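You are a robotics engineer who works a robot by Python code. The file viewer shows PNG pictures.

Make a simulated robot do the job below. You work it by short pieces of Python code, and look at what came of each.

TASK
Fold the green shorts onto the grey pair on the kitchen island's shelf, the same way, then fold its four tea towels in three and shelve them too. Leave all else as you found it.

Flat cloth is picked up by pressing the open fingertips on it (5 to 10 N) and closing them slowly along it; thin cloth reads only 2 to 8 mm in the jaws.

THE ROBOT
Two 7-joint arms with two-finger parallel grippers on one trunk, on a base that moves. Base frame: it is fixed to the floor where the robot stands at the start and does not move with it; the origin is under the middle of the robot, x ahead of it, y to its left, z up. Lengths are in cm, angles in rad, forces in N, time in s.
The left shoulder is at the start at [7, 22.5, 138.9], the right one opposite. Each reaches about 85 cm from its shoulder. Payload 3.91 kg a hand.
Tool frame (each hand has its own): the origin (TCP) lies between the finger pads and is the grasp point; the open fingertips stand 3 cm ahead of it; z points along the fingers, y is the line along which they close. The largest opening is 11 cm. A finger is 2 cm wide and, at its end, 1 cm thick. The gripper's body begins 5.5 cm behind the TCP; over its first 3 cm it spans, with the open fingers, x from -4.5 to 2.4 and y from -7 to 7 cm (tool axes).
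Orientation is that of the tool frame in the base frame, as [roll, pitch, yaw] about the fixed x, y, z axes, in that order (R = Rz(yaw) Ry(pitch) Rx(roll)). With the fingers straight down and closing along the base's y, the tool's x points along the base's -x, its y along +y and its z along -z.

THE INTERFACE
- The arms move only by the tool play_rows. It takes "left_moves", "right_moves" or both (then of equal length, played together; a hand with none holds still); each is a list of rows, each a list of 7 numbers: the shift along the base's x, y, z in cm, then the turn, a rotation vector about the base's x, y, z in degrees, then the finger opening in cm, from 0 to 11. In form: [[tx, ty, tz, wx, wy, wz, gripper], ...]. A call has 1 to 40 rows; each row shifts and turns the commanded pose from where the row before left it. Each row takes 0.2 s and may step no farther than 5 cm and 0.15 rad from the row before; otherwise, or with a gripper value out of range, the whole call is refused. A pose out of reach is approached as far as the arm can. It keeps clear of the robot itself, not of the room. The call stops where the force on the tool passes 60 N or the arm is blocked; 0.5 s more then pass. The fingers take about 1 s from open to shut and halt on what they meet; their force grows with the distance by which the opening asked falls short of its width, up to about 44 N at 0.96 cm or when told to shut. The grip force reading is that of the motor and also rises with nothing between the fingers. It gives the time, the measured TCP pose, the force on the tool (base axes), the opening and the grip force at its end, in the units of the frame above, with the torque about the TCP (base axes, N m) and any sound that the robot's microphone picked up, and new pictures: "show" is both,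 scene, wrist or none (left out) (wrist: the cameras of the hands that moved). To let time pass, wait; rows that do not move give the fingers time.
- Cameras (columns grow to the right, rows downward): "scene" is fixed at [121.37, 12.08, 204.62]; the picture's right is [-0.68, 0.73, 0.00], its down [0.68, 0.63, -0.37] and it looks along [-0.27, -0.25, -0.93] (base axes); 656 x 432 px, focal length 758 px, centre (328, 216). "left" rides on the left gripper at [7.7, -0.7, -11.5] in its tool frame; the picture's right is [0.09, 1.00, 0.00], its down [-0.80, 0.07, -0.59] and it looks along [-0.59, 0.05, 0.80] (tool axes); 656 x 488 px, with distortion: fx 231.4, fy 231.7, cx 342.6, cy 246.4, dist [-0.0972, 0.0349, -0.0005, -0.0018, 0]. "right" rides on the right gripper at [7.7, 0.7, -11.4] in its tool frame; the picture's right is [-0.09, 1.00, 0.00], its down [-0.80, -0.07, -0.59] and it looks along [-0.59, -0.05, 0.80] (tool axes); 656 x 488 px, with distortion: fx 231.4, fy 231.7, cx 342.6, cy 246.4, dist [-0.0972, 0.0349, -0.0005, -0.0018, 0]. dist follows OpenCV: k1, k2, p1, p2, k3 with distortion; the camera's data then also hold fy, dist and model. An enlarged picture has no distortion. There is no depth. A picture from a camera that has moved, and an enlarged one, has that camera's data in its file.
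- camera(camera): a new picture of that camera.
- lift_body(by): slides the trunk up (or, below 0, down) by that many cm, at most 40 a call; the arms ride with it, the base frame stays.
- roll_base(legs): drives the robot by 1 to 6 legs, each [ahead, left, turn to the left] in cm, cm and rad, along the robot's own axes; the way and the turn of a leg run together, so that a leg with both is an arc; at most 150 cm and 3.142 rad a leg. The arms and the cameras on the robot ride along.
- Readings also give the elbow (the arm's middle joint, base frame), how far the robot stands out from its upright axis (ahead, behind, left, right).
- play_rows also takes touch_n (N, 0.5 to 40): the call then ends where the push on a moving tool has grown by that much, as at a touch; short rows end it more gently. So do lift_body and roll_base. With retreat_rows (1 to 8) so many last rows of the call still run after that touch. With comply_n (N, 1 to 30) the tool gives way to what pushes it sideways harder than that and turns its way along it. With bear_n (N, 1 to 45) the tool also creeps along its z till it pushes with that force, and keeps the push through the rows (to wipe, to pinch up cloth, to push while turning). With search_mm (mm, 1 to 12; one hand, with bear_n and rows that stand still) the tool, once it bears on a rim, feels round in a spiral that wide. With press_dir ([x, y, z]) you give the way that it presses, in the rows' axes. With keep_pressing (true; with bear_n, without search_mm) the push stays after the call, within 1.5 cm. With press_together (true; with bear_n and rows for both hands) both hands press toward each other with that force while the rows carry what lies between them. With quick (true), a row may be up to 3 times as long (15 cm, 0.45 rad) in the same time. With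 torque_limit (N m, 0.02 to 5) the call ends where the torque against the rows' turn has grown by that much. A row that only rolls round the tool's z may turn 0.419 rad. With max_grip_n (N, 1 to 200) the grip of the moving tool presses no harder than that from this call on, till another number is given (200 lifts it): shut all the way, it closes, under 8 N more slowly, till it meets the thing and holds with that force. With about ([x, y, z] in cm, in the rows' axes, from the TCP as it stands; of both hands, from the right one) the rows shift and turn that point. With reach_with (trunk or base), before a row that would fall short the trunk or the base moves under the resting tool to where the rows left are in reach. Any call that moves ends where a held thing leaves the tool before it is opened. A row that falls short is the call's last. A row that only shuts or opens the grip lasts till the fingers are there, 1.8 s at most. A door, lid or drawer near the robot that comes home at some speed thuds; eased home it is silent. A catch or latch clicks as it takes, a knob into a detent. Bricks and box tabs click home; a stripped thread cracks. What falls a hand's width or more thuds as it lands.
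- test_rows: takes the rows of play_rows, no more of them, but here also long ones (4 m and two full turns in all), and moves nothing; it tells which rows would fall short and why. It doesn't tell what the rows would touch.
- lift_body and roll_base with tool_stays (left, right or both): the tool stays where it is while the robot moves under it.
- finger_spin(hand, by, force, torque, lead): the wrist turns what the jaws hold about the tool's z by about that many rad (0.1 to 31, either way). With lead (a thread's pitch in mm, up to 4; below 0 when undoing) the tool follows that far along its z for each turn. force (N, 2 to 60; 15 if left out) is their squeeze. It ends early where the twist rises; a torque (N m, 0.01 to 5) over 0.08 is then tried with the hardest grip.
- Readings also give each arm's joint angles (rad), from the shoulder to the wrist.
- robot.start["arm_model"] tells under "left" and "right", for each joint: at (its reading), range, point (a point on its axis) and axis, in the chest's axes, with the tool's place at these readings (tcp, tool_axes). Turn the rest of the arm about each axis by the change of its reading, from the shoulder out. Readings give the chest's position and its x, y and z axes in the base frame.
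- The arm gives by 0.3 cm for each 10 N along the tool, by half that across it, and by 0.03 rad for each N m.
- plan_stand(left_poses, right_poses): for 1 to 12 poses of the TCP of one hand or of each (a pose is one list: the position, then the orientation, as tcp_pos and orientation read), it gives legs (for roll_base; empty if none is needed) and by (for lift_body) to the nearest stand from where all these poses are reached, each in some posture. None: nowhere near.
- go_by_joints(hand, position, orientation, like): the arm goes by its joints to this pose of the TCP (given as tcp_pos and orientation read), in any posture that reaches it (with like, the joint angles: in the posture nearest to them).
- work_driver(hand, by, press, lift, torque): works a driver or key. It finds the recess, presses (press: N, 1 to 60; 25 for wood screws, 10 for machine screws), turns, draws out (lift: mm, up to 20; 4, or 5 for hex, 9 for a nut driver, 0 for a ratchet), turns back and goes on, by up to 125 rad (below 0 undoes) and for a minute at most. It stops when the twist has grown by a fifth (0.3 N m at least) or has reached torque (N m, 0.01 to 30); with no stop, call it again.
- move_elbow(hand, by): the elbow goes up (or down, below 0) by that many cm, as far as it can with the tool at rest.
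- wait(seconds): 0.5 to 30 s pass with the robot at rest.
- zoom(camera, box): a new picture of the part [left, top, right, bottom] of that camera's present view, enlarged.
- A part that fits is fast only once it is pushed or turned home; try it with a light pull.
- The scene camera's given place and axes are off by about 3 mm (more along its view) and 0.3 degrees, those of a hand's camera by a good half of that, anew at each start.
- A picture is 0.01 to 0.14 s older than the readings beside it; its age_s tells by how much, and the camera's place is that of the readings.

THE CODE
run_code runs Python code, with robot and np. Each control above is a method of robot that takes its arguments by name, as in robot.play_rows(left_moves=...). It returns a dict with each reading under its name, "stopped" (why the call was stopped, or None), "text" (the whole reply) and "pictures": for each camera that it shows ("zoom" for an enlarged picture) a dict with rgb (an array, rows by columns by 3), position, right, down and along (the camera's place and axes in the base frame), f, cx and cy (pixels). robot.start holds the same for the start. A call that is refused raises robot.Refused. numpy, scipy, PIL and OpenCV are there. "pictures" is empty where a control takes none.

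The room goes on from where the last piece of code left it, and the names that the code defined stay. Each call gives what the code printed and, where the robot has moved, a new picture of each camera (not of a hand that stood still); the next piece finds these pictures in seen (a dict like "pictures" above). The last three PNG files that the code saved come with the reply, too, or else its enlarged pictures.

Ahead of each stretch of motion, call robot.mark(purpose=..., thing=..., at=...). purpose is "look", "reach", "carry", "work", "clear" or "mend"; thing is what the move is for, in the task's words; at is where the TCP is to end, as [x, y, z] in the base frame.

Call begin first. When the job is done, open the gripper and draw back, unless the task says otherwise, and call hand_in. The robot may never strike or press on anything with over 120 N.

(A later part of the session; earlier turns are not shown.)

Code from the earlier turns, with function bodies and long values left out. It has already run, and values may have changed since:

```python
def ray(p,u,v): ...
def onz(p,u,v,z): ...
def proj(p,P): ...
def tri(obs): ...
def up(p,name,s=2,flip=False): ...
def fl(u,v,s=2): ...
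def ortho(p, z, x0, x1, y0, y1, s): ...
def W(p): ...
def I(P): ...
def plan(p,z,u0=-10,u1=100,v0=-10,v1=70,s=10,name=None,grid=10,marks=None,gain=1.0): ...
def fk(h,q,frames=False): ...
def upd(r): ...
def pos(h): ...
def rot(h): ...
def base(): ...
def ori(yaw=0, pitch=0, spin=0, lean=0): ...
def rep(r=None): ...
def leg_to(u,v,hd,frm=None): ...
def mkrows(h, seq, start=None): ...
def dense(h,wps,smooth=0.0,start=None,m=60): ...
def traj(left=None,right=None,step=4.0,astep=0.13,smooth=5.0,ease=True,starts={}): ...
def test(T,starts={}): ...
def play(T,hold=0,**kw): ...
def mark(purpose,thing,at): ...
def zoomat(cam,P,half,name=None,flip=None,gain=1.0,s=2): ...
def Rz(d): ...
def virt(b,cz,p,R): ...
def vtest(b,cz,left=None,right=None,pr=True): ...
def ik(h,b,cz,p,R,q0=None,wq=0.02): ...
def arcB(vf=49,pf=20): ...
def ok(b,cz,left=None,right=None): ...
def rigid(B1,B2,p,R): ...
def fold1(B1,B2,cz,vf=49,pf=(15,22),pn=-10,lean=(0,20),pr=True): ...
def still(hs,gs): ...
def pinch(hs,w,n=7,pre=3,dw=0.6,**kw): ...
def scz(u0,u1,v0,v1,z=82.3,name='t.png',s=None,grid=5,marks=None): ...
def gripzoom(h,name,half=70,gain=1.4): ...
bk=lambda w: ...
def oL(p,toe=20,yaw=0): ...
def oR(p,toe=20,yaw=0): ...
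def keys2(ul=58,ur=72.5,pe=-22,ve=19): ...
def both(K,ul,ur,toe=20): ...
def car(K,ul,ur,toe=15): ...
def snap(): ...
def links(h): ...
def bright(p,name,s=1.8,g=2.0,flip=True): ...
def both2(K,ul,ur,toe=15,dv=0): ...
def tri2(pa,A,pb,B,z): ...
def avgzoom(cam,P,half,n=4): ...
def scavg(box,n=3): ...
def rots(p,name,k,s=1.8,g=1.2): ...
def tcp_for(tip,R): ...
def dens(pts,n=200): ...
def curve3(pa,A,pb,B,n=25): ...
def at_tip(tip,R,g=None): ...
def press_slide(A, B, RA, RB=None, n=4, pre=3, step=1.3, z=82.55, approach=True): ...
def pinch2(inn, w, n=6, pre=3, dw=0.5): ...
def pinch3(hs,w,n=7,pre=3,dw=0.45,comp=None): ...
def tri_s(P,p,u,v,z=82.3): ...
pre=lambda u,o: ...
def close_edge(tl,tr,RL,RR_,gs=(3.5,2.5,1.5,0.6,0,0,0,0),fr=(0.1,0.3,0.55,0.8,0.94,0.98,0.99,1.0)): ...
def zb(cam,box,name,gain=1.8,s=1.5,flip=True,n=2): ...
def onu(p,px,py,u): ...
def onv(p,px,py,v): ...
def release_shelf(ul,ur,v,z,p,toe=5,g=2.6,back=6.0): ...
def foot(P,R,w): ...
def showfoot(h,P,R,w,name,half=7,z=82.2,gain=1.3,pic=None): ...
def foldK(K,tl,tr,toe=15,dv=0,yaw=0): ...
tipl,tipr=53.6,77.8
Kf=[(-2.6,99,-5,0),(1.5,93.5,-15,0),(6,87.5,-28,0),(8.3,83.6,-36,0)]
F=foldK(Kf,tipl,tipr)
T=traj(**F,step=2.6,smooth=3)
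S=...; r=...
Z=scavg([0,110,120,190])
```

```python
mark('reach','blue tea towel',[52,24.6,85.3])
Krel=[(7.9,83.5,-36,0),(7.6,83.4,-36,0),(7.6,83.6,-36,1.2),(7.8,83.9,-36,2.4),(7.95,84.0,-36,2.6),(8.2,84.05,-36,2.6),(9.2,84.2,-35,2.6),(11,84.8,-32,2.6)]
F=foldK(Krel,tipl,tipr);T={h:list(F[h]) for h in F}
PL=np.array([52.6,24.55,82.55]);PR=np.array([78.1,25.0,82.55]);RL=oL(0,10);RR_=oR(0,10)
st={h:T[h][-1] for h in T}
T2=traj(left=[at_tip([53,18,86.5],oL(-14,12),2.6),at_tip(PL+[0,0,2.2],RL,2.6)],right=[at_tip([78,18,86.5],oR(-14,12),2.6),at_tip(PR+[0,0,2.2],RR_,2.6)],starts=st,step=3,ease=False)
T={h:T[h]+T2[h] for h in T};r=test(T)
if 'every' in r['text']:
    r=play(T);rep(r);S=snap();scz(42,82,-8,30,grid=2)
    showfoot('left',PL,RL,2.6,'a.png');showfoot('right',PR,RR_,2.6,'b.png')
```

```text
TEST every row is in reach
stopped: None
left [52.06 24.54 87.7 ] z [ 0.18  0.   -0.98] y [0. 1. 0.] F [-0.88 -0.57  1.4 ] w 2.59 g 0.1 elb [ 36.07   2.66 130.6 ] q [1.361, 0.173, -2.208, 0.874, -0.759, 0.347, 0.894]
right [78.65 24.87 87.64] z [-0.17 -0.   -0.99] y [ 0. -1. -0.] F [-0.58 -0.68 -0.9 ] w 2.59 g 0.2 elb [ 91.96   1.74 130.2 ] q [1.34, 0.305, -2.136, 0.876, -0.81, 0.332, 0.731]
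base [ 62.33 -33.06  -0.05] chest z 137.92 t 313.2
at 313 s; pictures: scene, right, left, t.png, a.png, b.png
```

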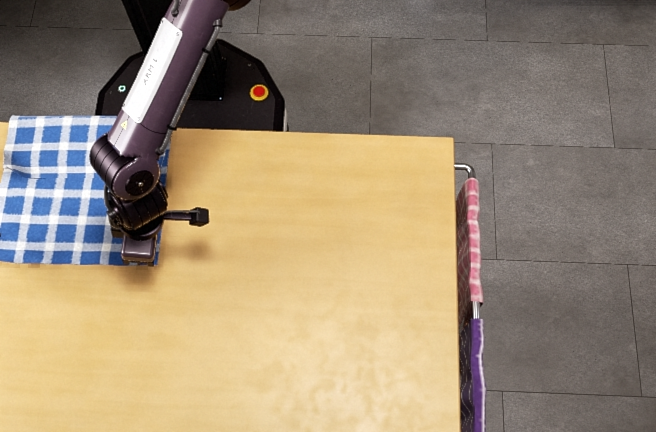

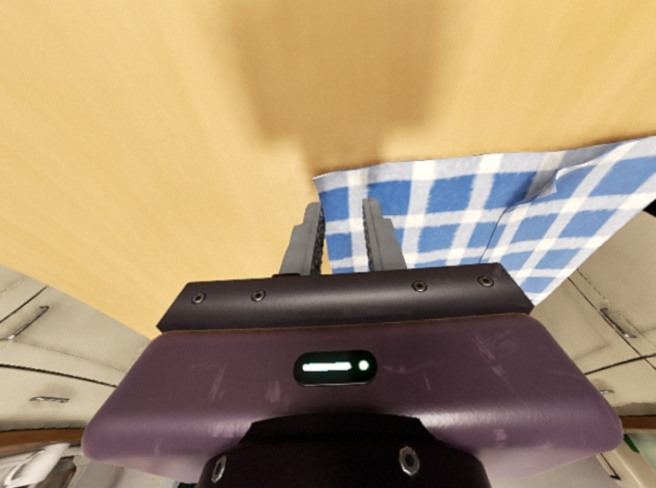

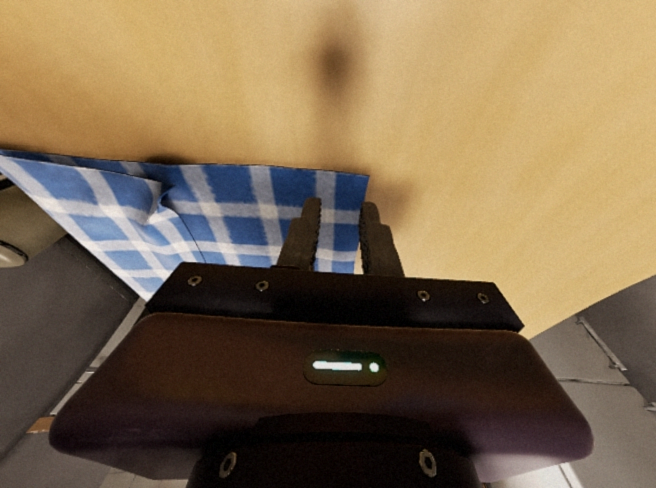

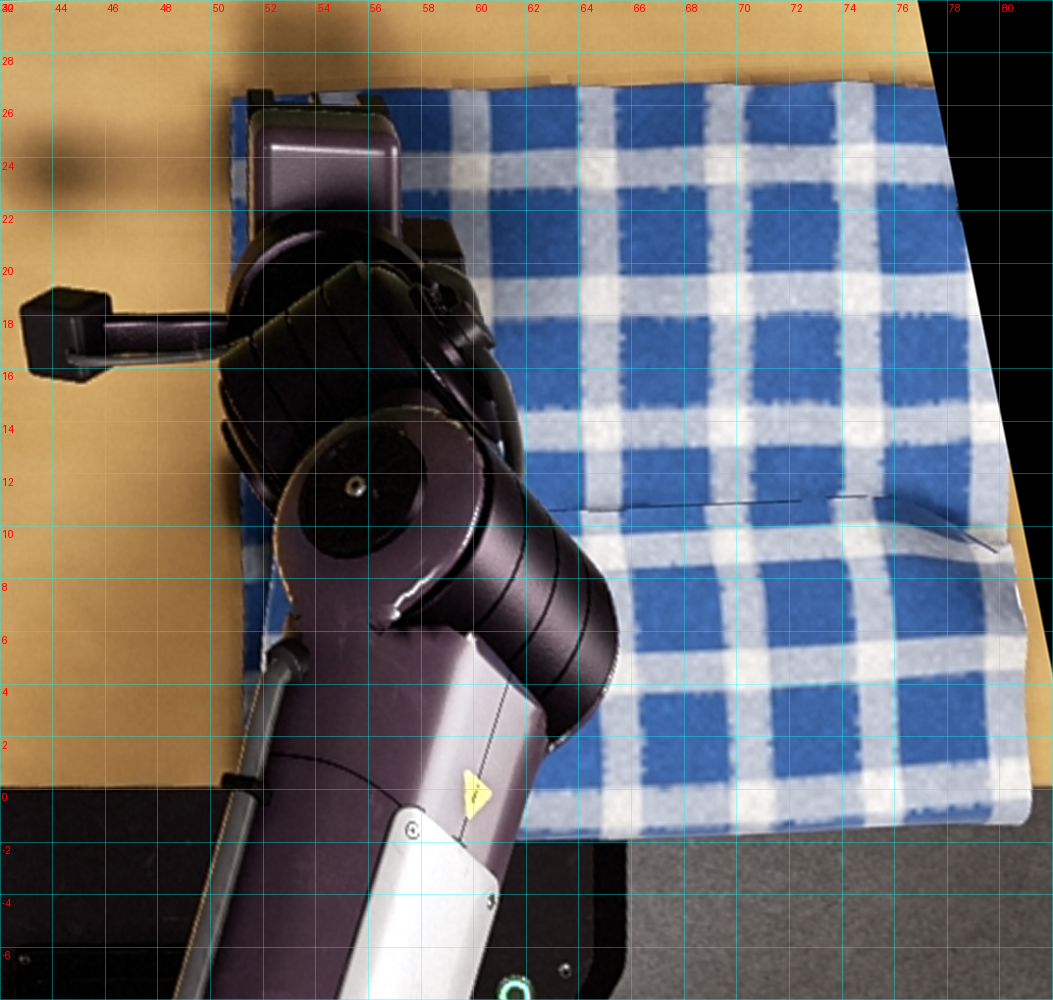

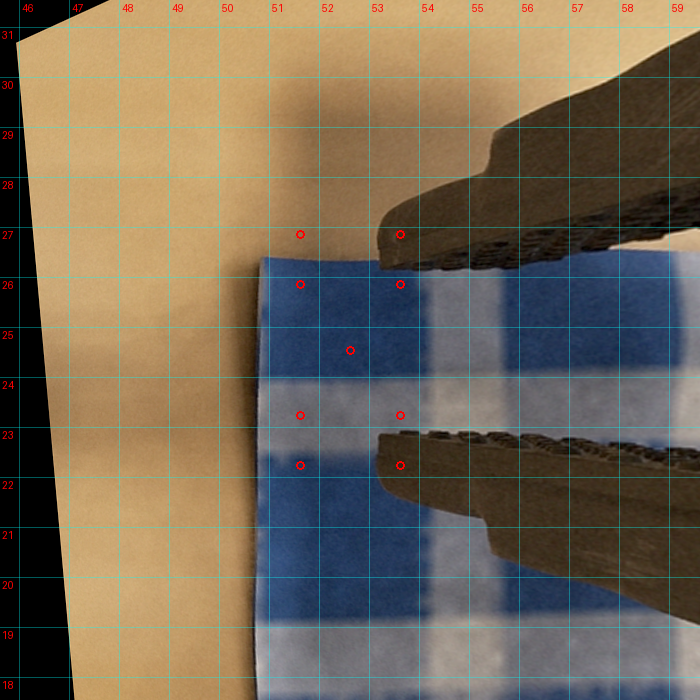

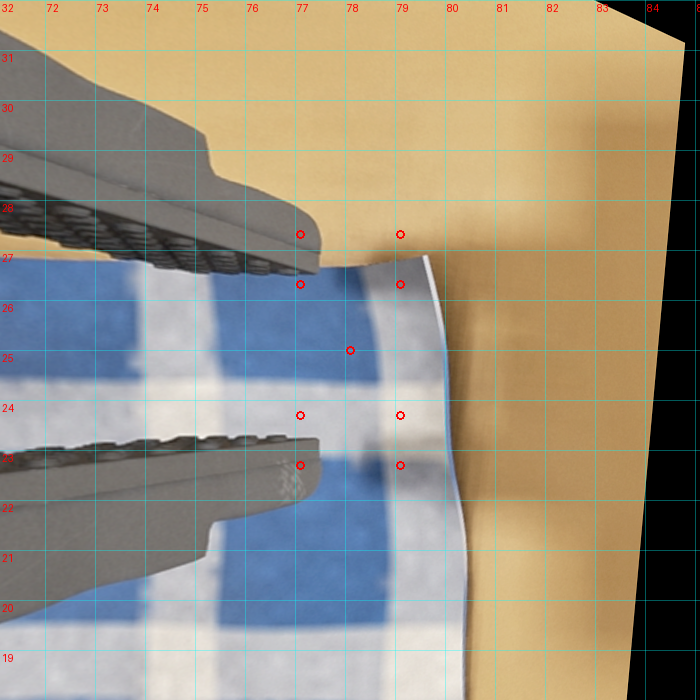

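```python
PL=np.array([52.85,24.4,82.6]);PR=np.array([77.9,24.75,82.6])
T=traj(left=[at_tip(PL,RL,2.6)],right=[at_tip(PR,RR_,2.6)],step=1.5)
play(T);r=pinch3(['left','right'],2.6,dw=0.4);rep(r)
zb('left',[272,140,412,245],'a.png',1.5);zb('right',[272,140,412,245],'b.png',1.3);zb('left',[100,140,240,245],'c.png',1.5)
```

```text
stopped: None
left [52.34 24.33 85.31] z [ 0.17  0.   -0.99] y [0.01 1.   0.  ] F [ 0.93 -0.14  4.4 ] w 0.0 g 33.9 elb [ 37.46   2.13 128.2 ] q [1.281, 0.124, -2.178, 0.756, -0.773, 0.339, 0.836]
right [78.39 24.75 85.27] z [-0.18  0.   -0.98] y [-0.01 -1.   -0.  ] F [-0.57 -0.83  9.8 ] w 0.0 g 33.3 elb [ 90.64   1.42 128.3 ] q [1.278, 0.258, -2.14, 0.778, -0.778, 0.347, 0.717]
base [ 62.33 -33.06  -0.05] chest z 137.83 t 317.7
at 318 s; pictures: scene, right, left, a.png, b.png, c.png
```

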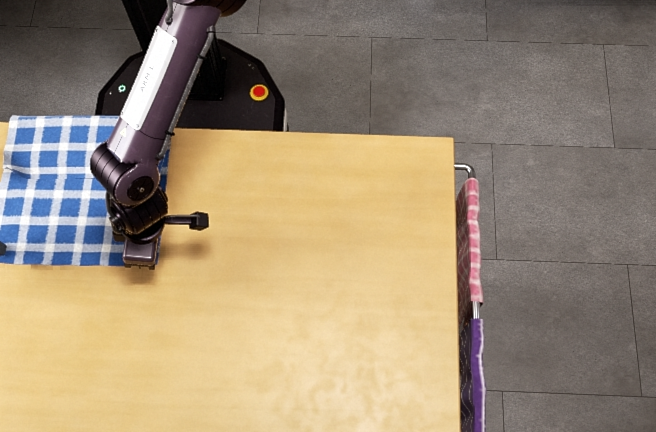

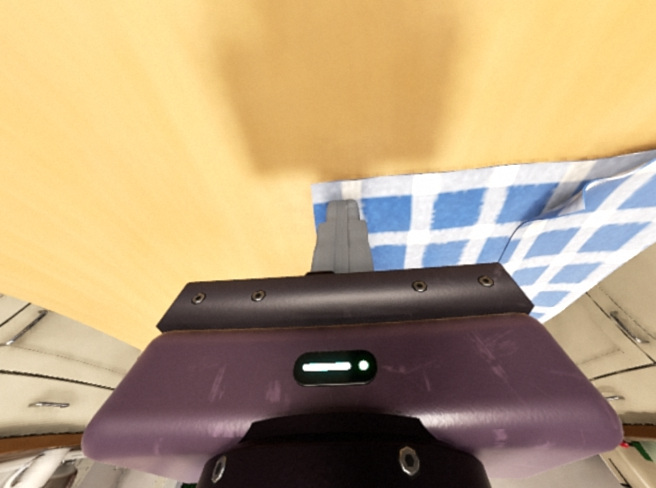

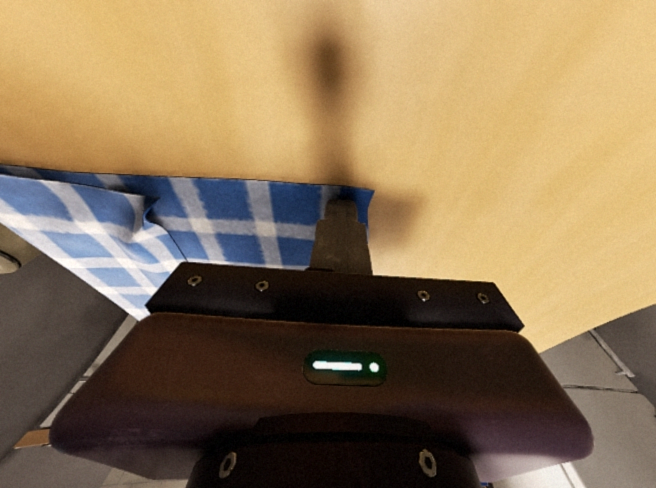

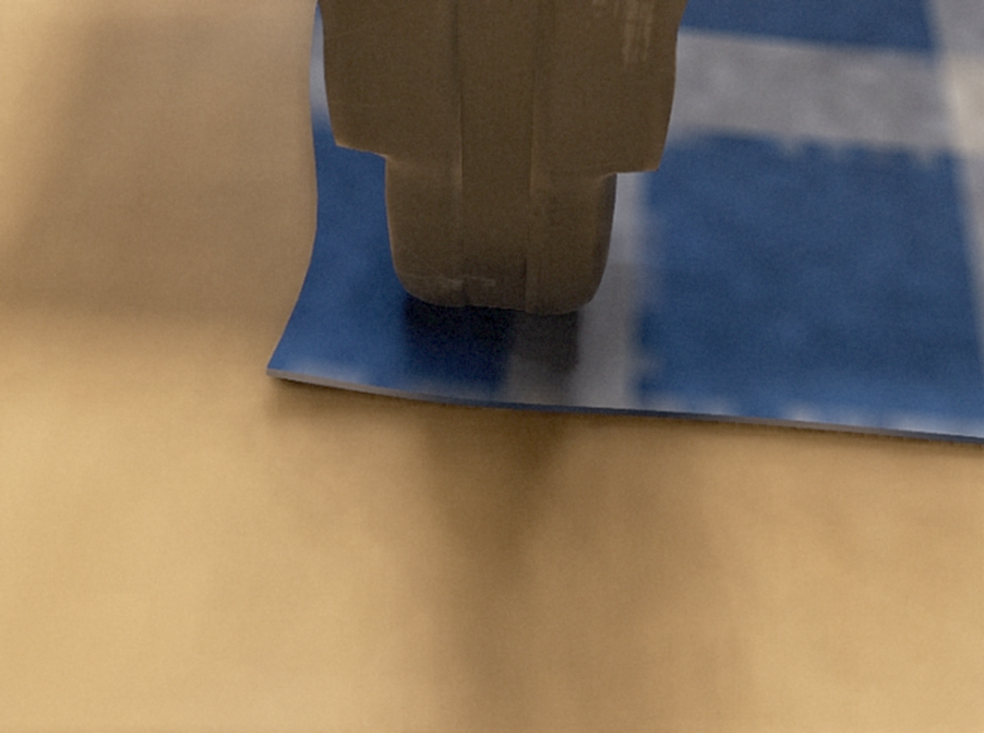

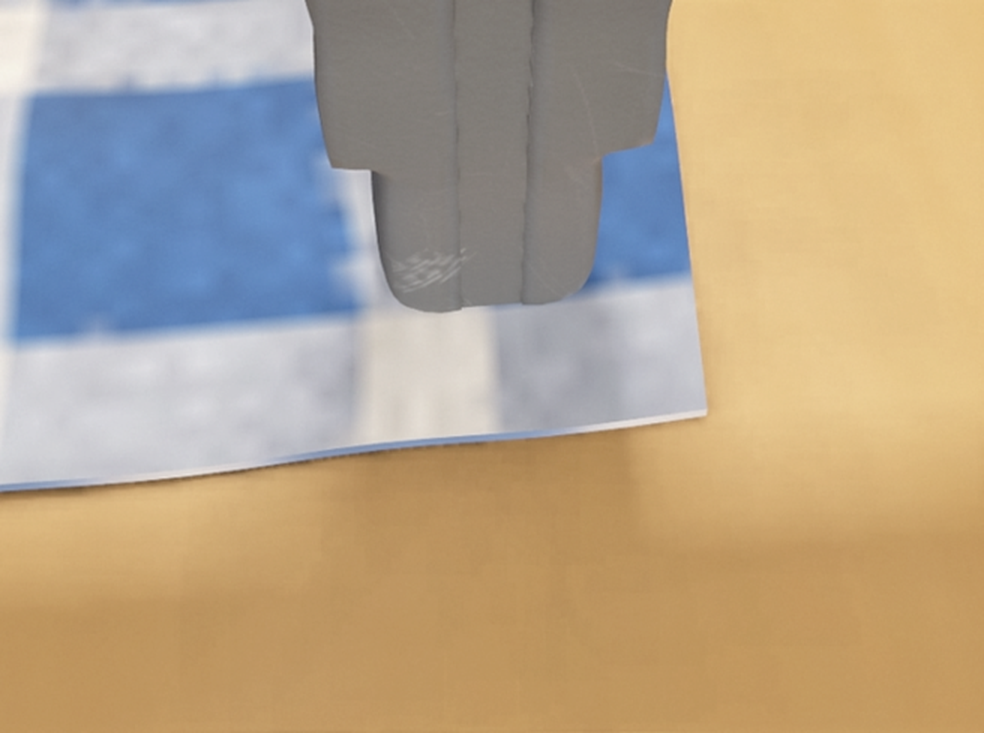

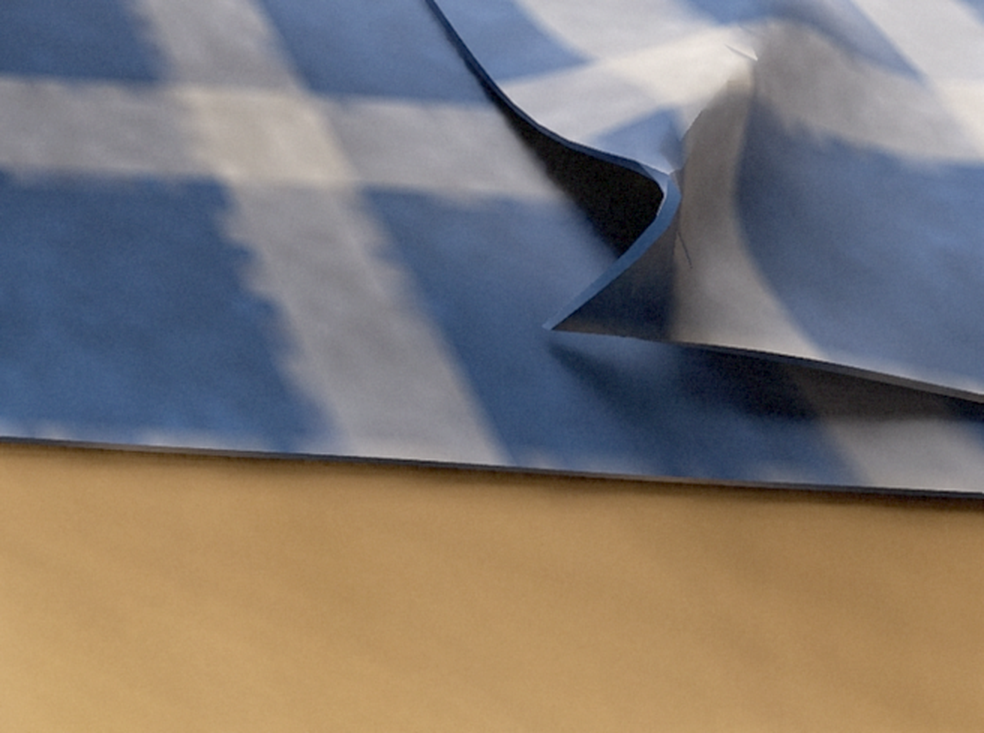

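```python
mark('mend','blue tea towel',[52.2,25.2,85.3])
PL=np.array([52.7,25.15,82.55]);PR=np.array([78.1,25.5,82.55]);RL=oL(0.7,12);RR_=oR(0.7,12)
T={'left':[at_tip([52.85,24.4,83.2],oL(0,10),0),at_tip(PL+[0,-.4,1.0],RL,1.6),at_tip(PL+[0,-.1,1.0],RL,3.4),at_tip(PL+[0,0,.8],RL,3.4)],
   'right':[at_tip([77.9,24.75,83.2],oR(0,10),0),at_tip(PR+[0,-.4,1.0],RR_,1.6),at_tip(PR+[0,-.1,1.0],RR_,3.4),at_tip(PR+[0,0,.8],RR_,3.4)]}
r=play(T);rep(r)
showfoot('left',PL,RL,3.4,'a.png');showfoot('right',PR,RR_,3.4,'b.png')
```

```text
stopped: None
left [52.1  25.07 86.06] z [ 0.21  0.01 -0.98] y [-0.    1.    0.01] F [-0.16 -1.57  2.  ] w 3.4 g 0.2 elb [ 36.4    2.12 128.6 ] q [1.293, 0.162, -2.15, 0.782, -0.754, 0.347, 0.824]
right [78.77 25.4  85.95] z [-0.2   0.01 -0.98] y [ 0.   -1.   -0.01] F [ 0.24 -0.34 -1.3 ] w 3.4 g 0.1 elb [ 91.21   1.47 128.7 ] q [1.288, 0.279, -2.128, 0.785, -0.773, 0.368, 0.695]
base [ 62.33 -33.06  -0.05] chest z 137.83 t 319.1
at 319 s; pictures: scene, right, left, a.png, b.png
```

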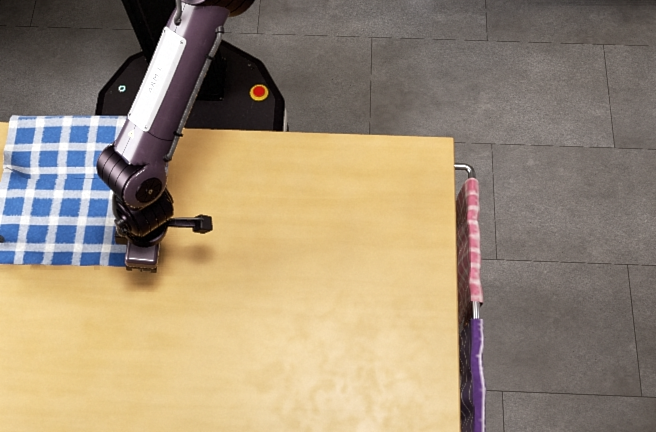

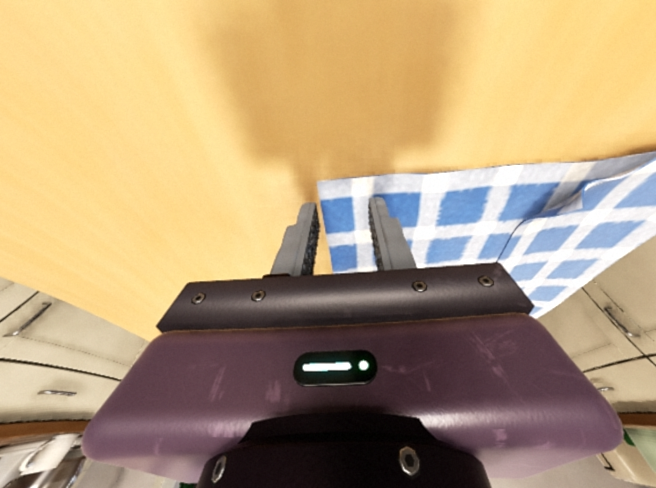

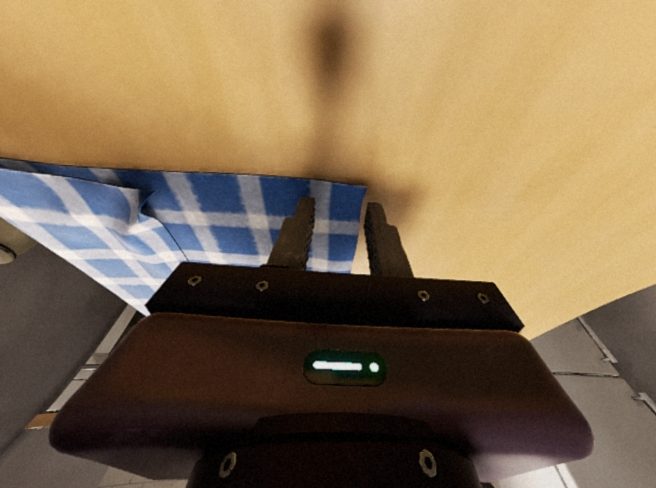

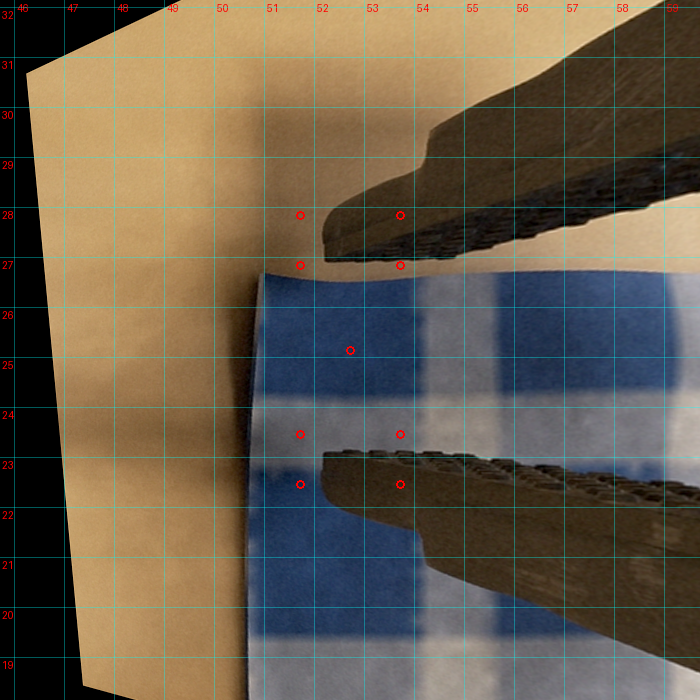

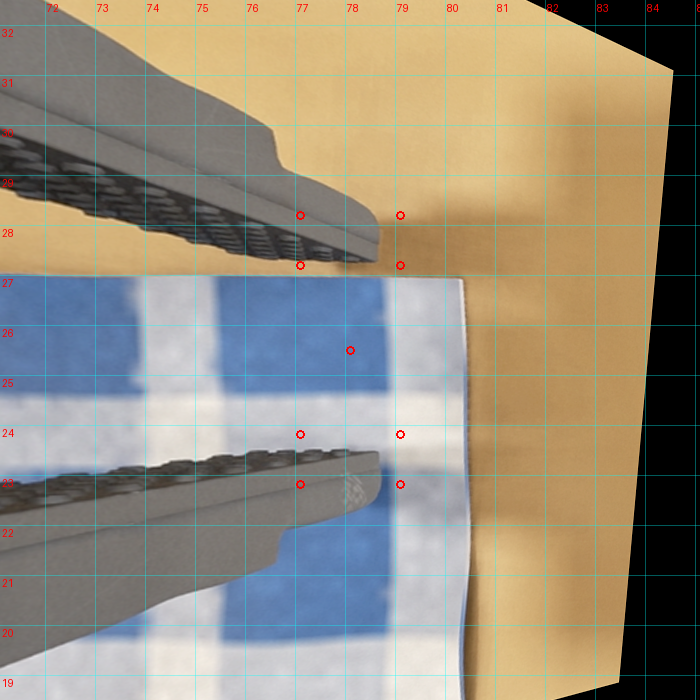

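```python
PL=np.array([52.55,25.35,82.55]);PR=np.array([78.55,25.8,82.55])
T=traj(left=[at_tip(PL,RL,3.4)],right=[at_tip(PR,RR_,3.4)],step=1.5)
play(T);r=pinch3(['left','right'],3.4);rep(r)
zb('left',[272,140,412,245],'a.png',1.5);zb('right',[272,140,412,245],'b.png',1.3)
```

```text
stopped: None
left [51.94 25.27 85.36] z [ 0.21  0.02 -0.98] y [-0.    1.    0.02] F [ 0.22 -1.9   8.3 ] w 0.0 g 17.9 elb [ 37.19   1.97 127.8 ] q [1.265, 0.138, -2.157, 0.717, -0.744, 0.368, 0.805]
right [79.21 25.69 85.3 ] z [-0.21  0.02 -0.98] y [-0.   -1.   -0.02] F [-1.    0.06  5.2 ] w 0.0 g 22.2 elb [ 90.79   1.29 127.9 ] q [1.26, 0.265, -2.126, 0.726, -0.754, 0.391, 0.674]
base [ 62.33 -33.06  -0.05] chest z 137.83 t 329.1
at 329 s; pictures: scene, right, left, a.png, b.png
```

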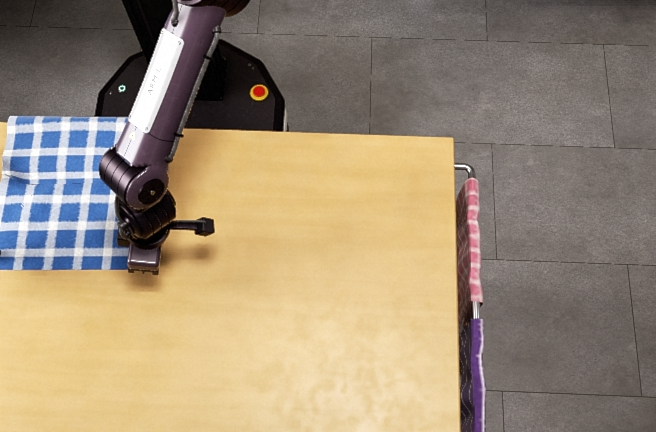

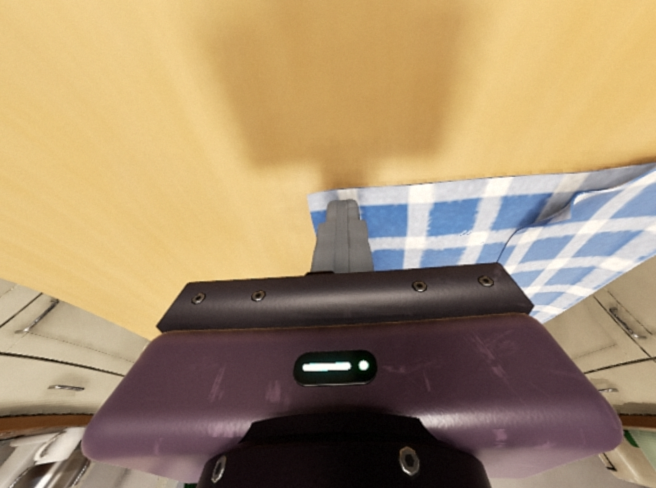

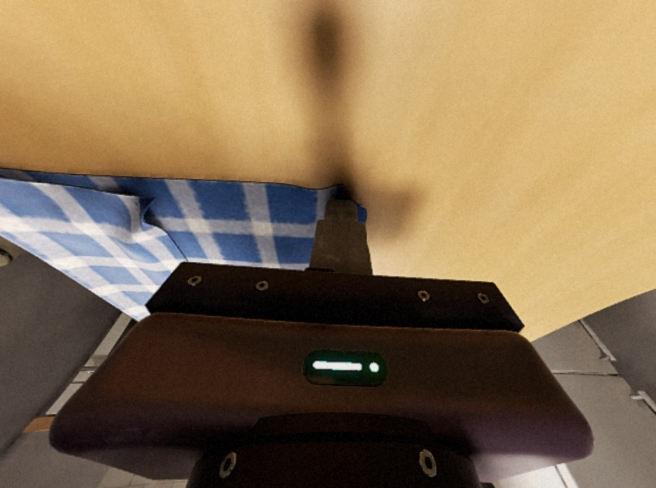

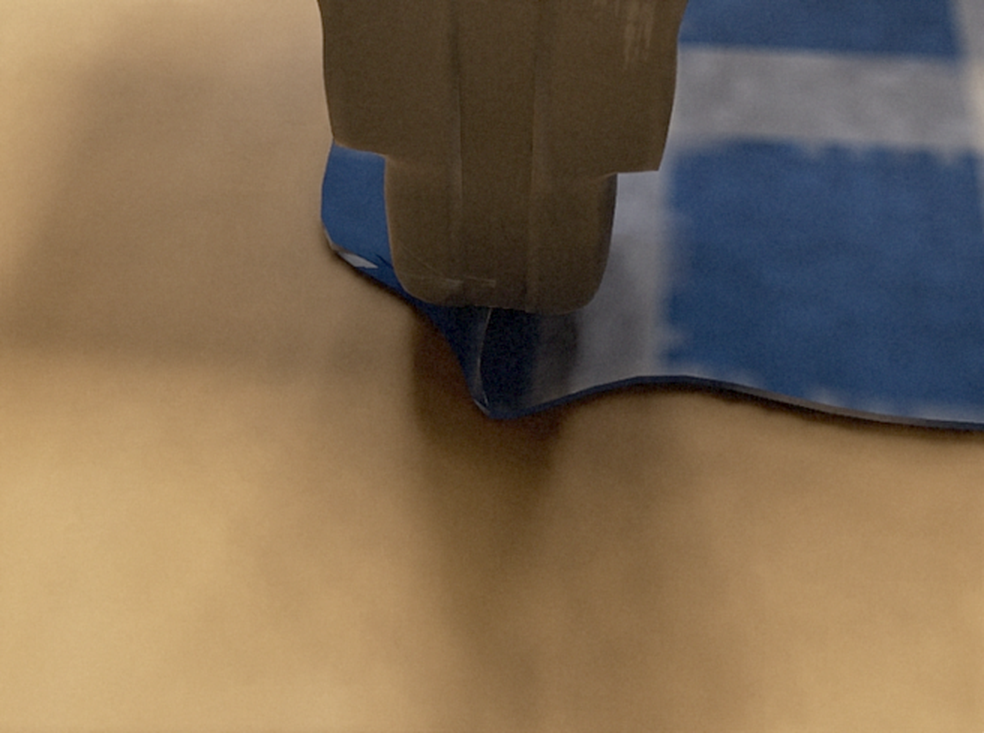

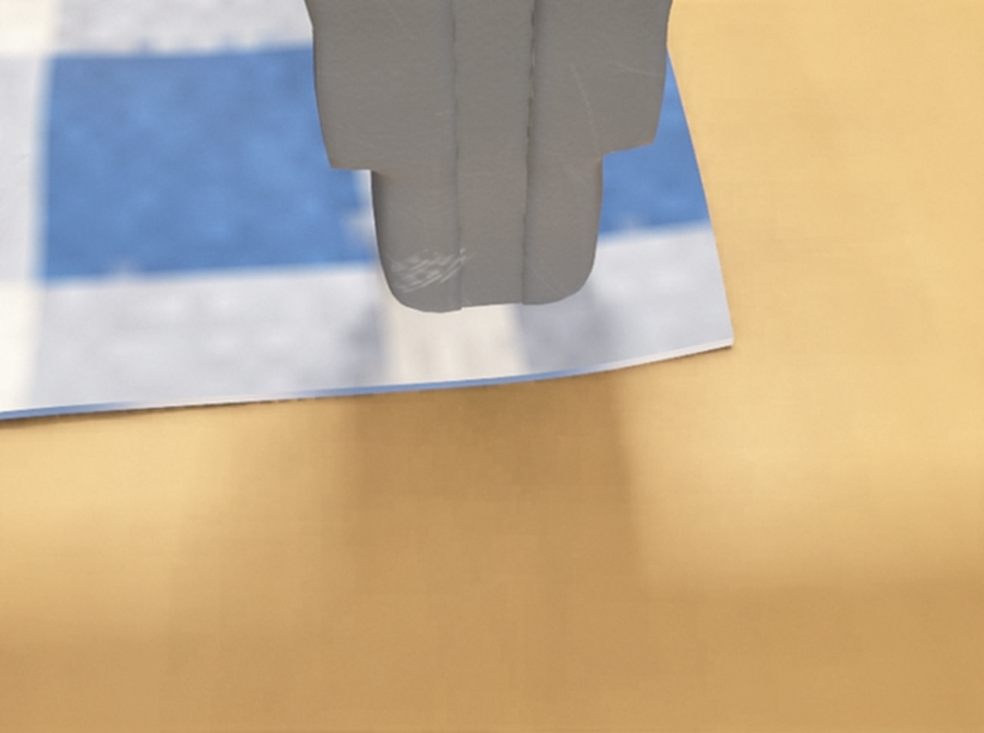

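```python
S=snap();scz(42,82,-8,32,grid=2)
plan(zoomat('left',[54,18,82.2],200),82.2,44,66,4,32,36,name='a.png',grid=2,gain=1.3);plan(zoomat('right',[77,18,82.2],200),82.2,66,88,4,32,36,name='b.png',grid=2);
```

```text
at 329 s; pictures: t.png, a.png, b.png
```

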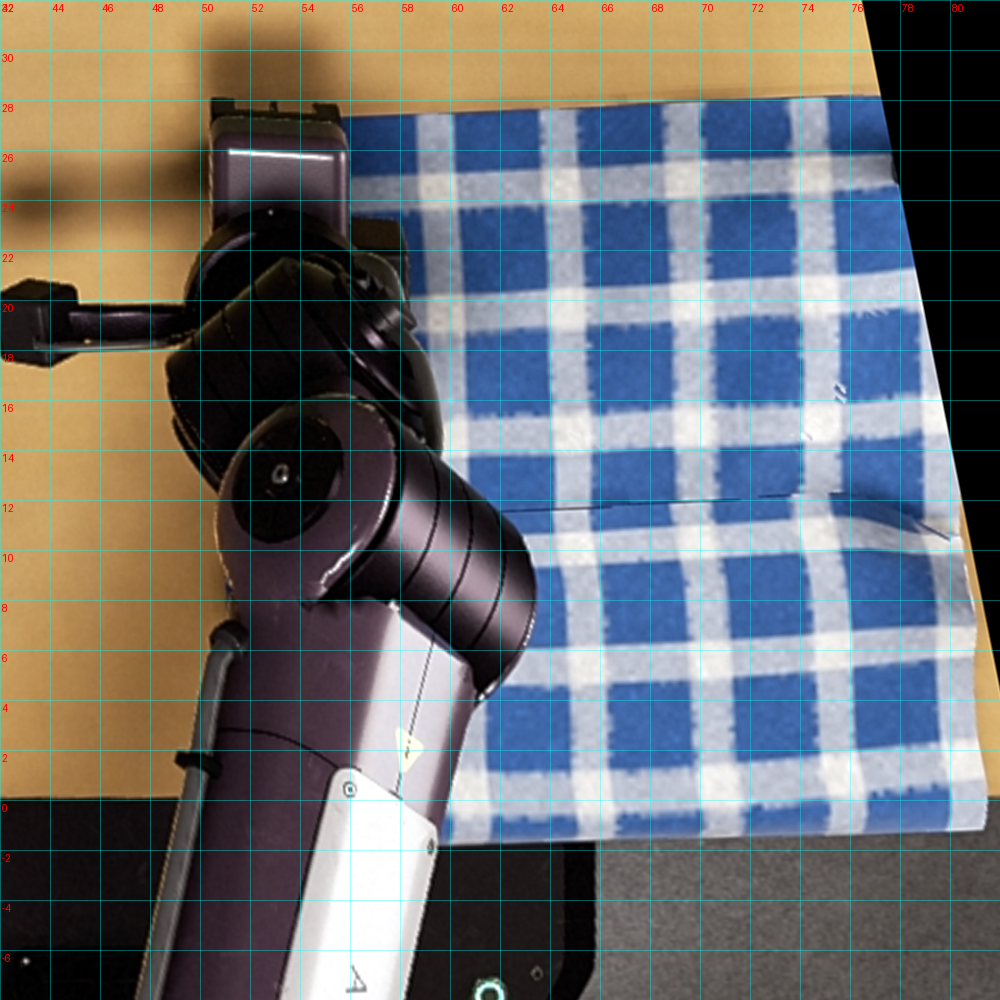

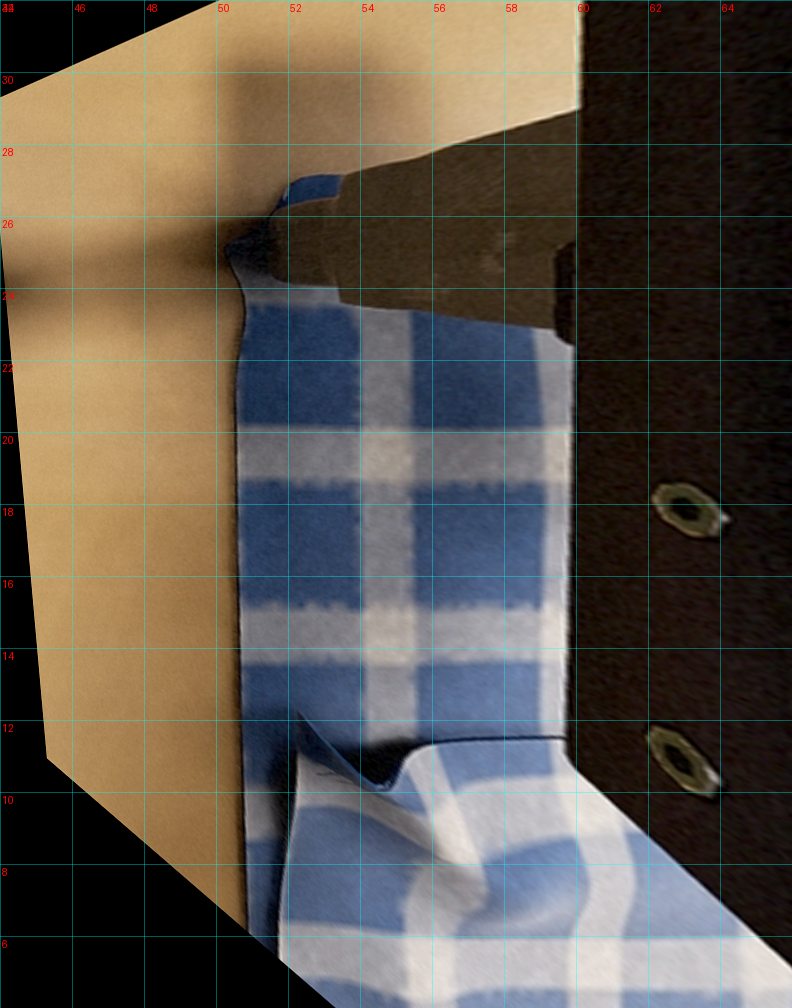

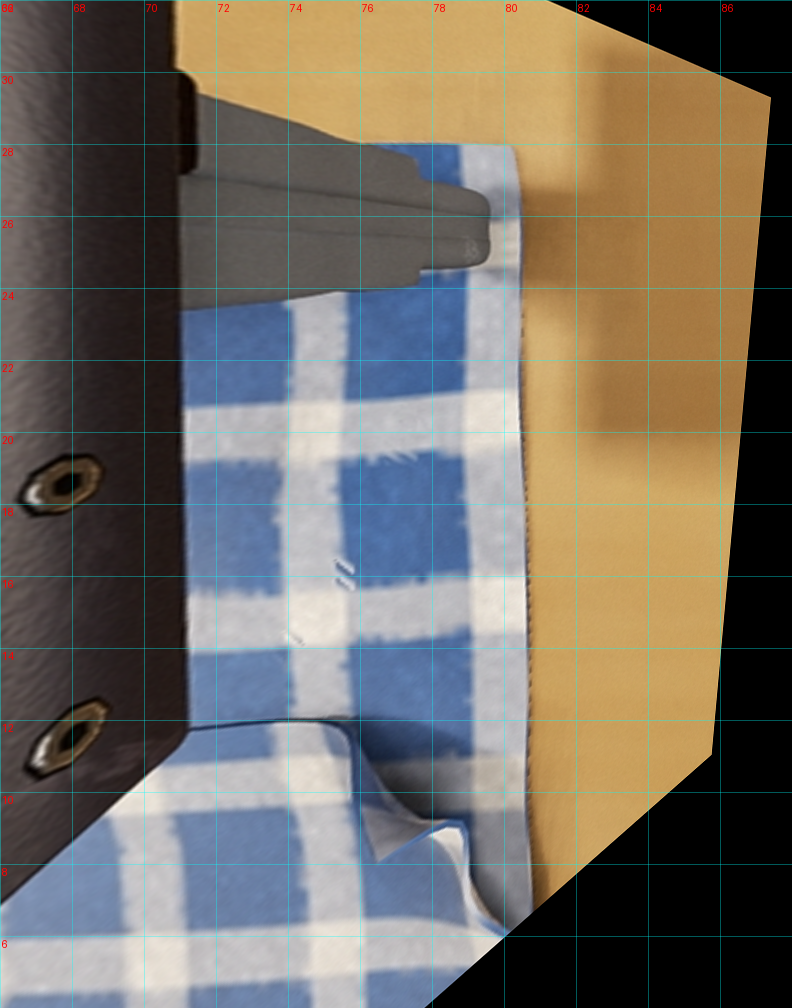

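```python
w=5.5
PL=np.array([52.5,27.2+0.5-w/2,82.55]);PR=np.array([78.6,28.1+0.5-w/2,82.55]);RL=oL(-0.7,2,1.5);RR_=oR(-0.7,2,1.5)
tl=pos('left')+3*rot('left')[:,2];tr=pos('right')+3*rot('right')[:,2]
T={'left':[at_tip(tl+[0,0,0.9],oL(0.5,11),0),at_tip(PL+[0,.1,1.1],oL(0,7,1),2.5),at_tip(PL+[0,0,1.1],oL(-.5,4,1),w),at_tip(PL+[0,0,.9],RL,w),at_tip(PL+[0,0,.8],RL,w)],
   'right':[at_tip(tr+[0,0,0.9],oR(0.5,11),0),at_tip(PR+[0,.1,1.1],oR(0,7,1),2.5),at_tip(PR+[0,0,1.1],oR(-.5,4,1),w),at_tip(PR+[0,0,.9],RR_,w),at_tip(PR+[0,0,.8],RR_,w)]}
r=test(T)
if 'every' in r['text']:
    r=play(T);rep(r);print([np.degrees(np.arcsin(rot(h)[2,1])) for h in('left','right')])
    showfoot('left',PL,RL,w,'a.png');showfoot('right',PR,RR_,w,'b.png')
```

```text
TEST every row is in reach
stopped: None
left [52.35 25.03 86.05] z [ 0.04 -0.01 -1.  ] y [-0.03  1.   -0.01] F [ 0.09 -0.21  1.  ] w 5.54 g 0.0 elb [ 41.24   1.93 127.8 ] q [1.264, 0.0, -2.178, 0.593, -0.932, 0.314, 0.819]
right [78.76 25.9  86.05] z [-0.03 -0.02 -1.  ] y [ 0.03 -1.    0.02] F [-0.85 -0.07 -1.5 ] w 5.54 g 0.0 elb [ 86.62   2.1  128.4 ] q [1.286, 0.12, -2.218, 0.628, -0.894, 0.365, 0.695]
base [ 62.33 -33.06  -0.05] chest z 137.98 t 331.1
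[np.float64(-0.7210640029736405), np.float64(0.8928460502955573)]
at 331 s; pictures: scene, right, left, a.png, b.png
```

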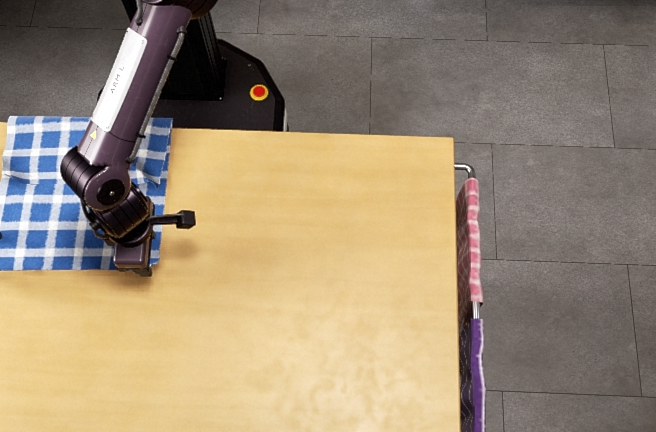

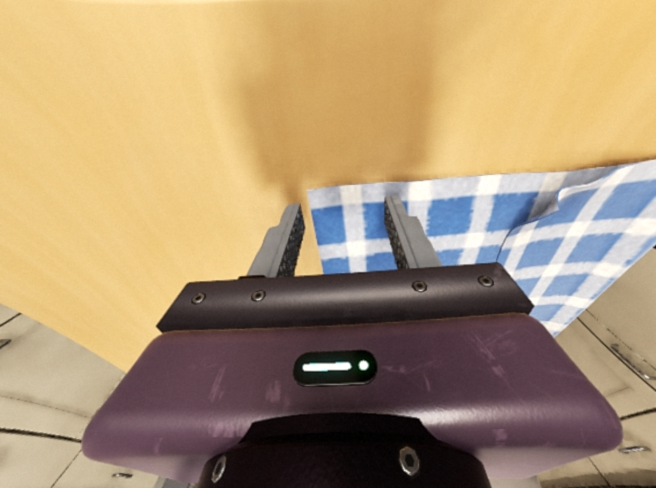

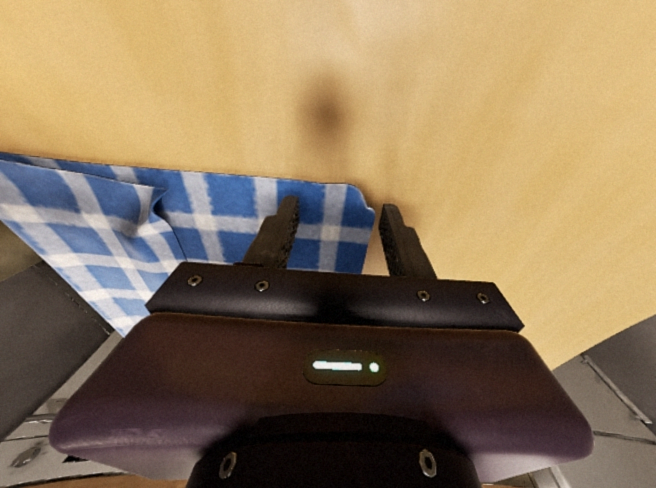

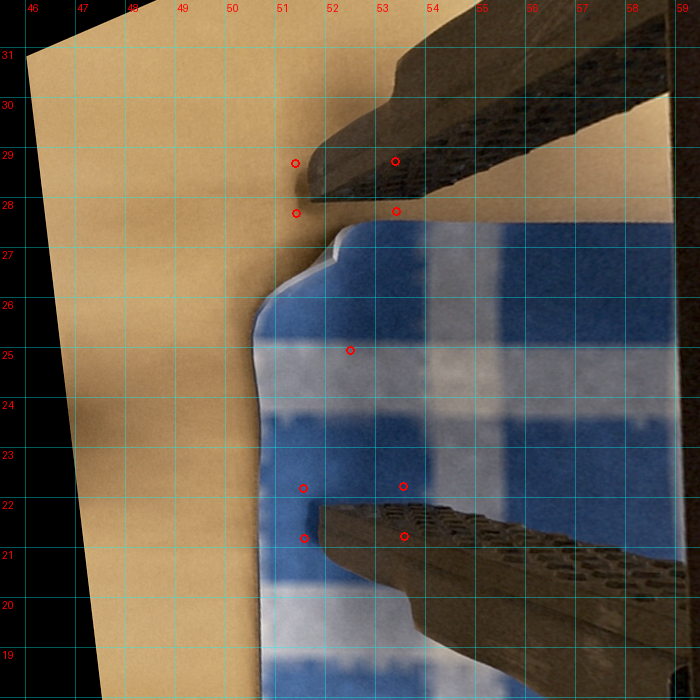

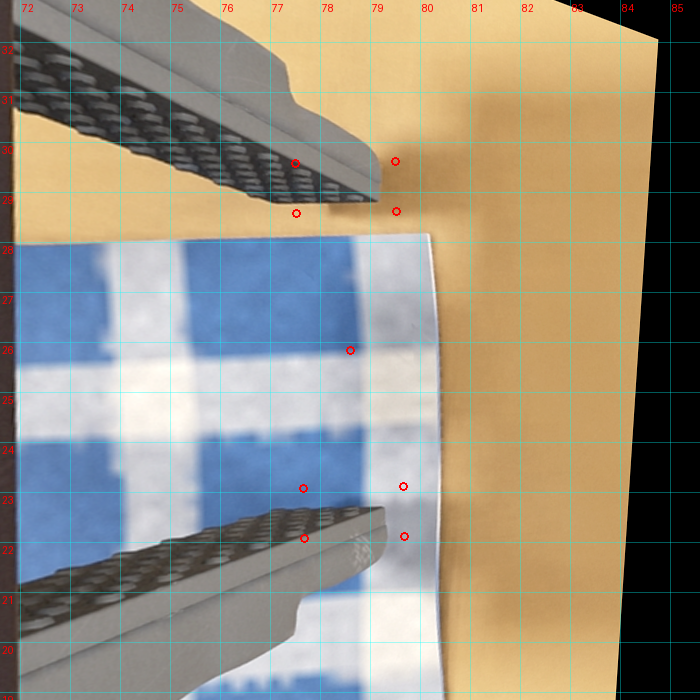

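```python
PL=np.array([52.8,25.1,82.45]);PR=np.array([78.5,25.75,82.45]);RL=oL(-0.5,2,1.5);RR_=oR(-0.35,2,1.5)
T=traj(left=[at_tip(PL,RL,w)],right=[at_tip(PR,RR_,w)],step=1.5)
play(T);print([np.degrees(np.arcsin(rot(h)[2,1])) for h in('left','right')])
r=pinch3(['left','right'],w,comp={'left':(0,-1.25),'right':(0,-1.5)});rep(r);print([np.degrees(np.arcsin(rot(h)[2,1])) for h in('left','right')])
zb('left',[272,140,412,245],'a.png',1.5);zb('right',[272,140,412,245],'b.png',1.3);scz(42,82,-8,32,grid=2)
```

```text
[np.float64(-0.7210640029736405), np.float64(0.49202126117459355)]
stopped: None
left [52.7  21.57 85.21] z [ 0.03 -0.01 -1.  ] y [-0.03  1.   -0.01] F [0.13 1.07 6.3 ] w 0.25 g 39.5 elb [ 37.96   2.1  128.2 ] q [1.272, 0.113, -2.11, 0.836, -0.92, 0.157, 0.883]
right [78.46 21.78 85.17] z [-0.03 -0.   -1.  ] y [ 0.03 -1.    0.  ] F [-1.75  1.49  7.1 ] w 0.65 g 4.9 elb [ 90.98   1.66 129.2 ] q [1.304, 0.269, -2.147, 0.932, -0.871, 0.166, 0.761]
base [ 62.33 -33.06  -0.05] chest z 137.98 t 336.2
[np.float64(-0.4920547334910877), np.float64(0.09120848565169597)]
at 336 s; pictures: scene, right, left, a.png, b.png, t.png
```

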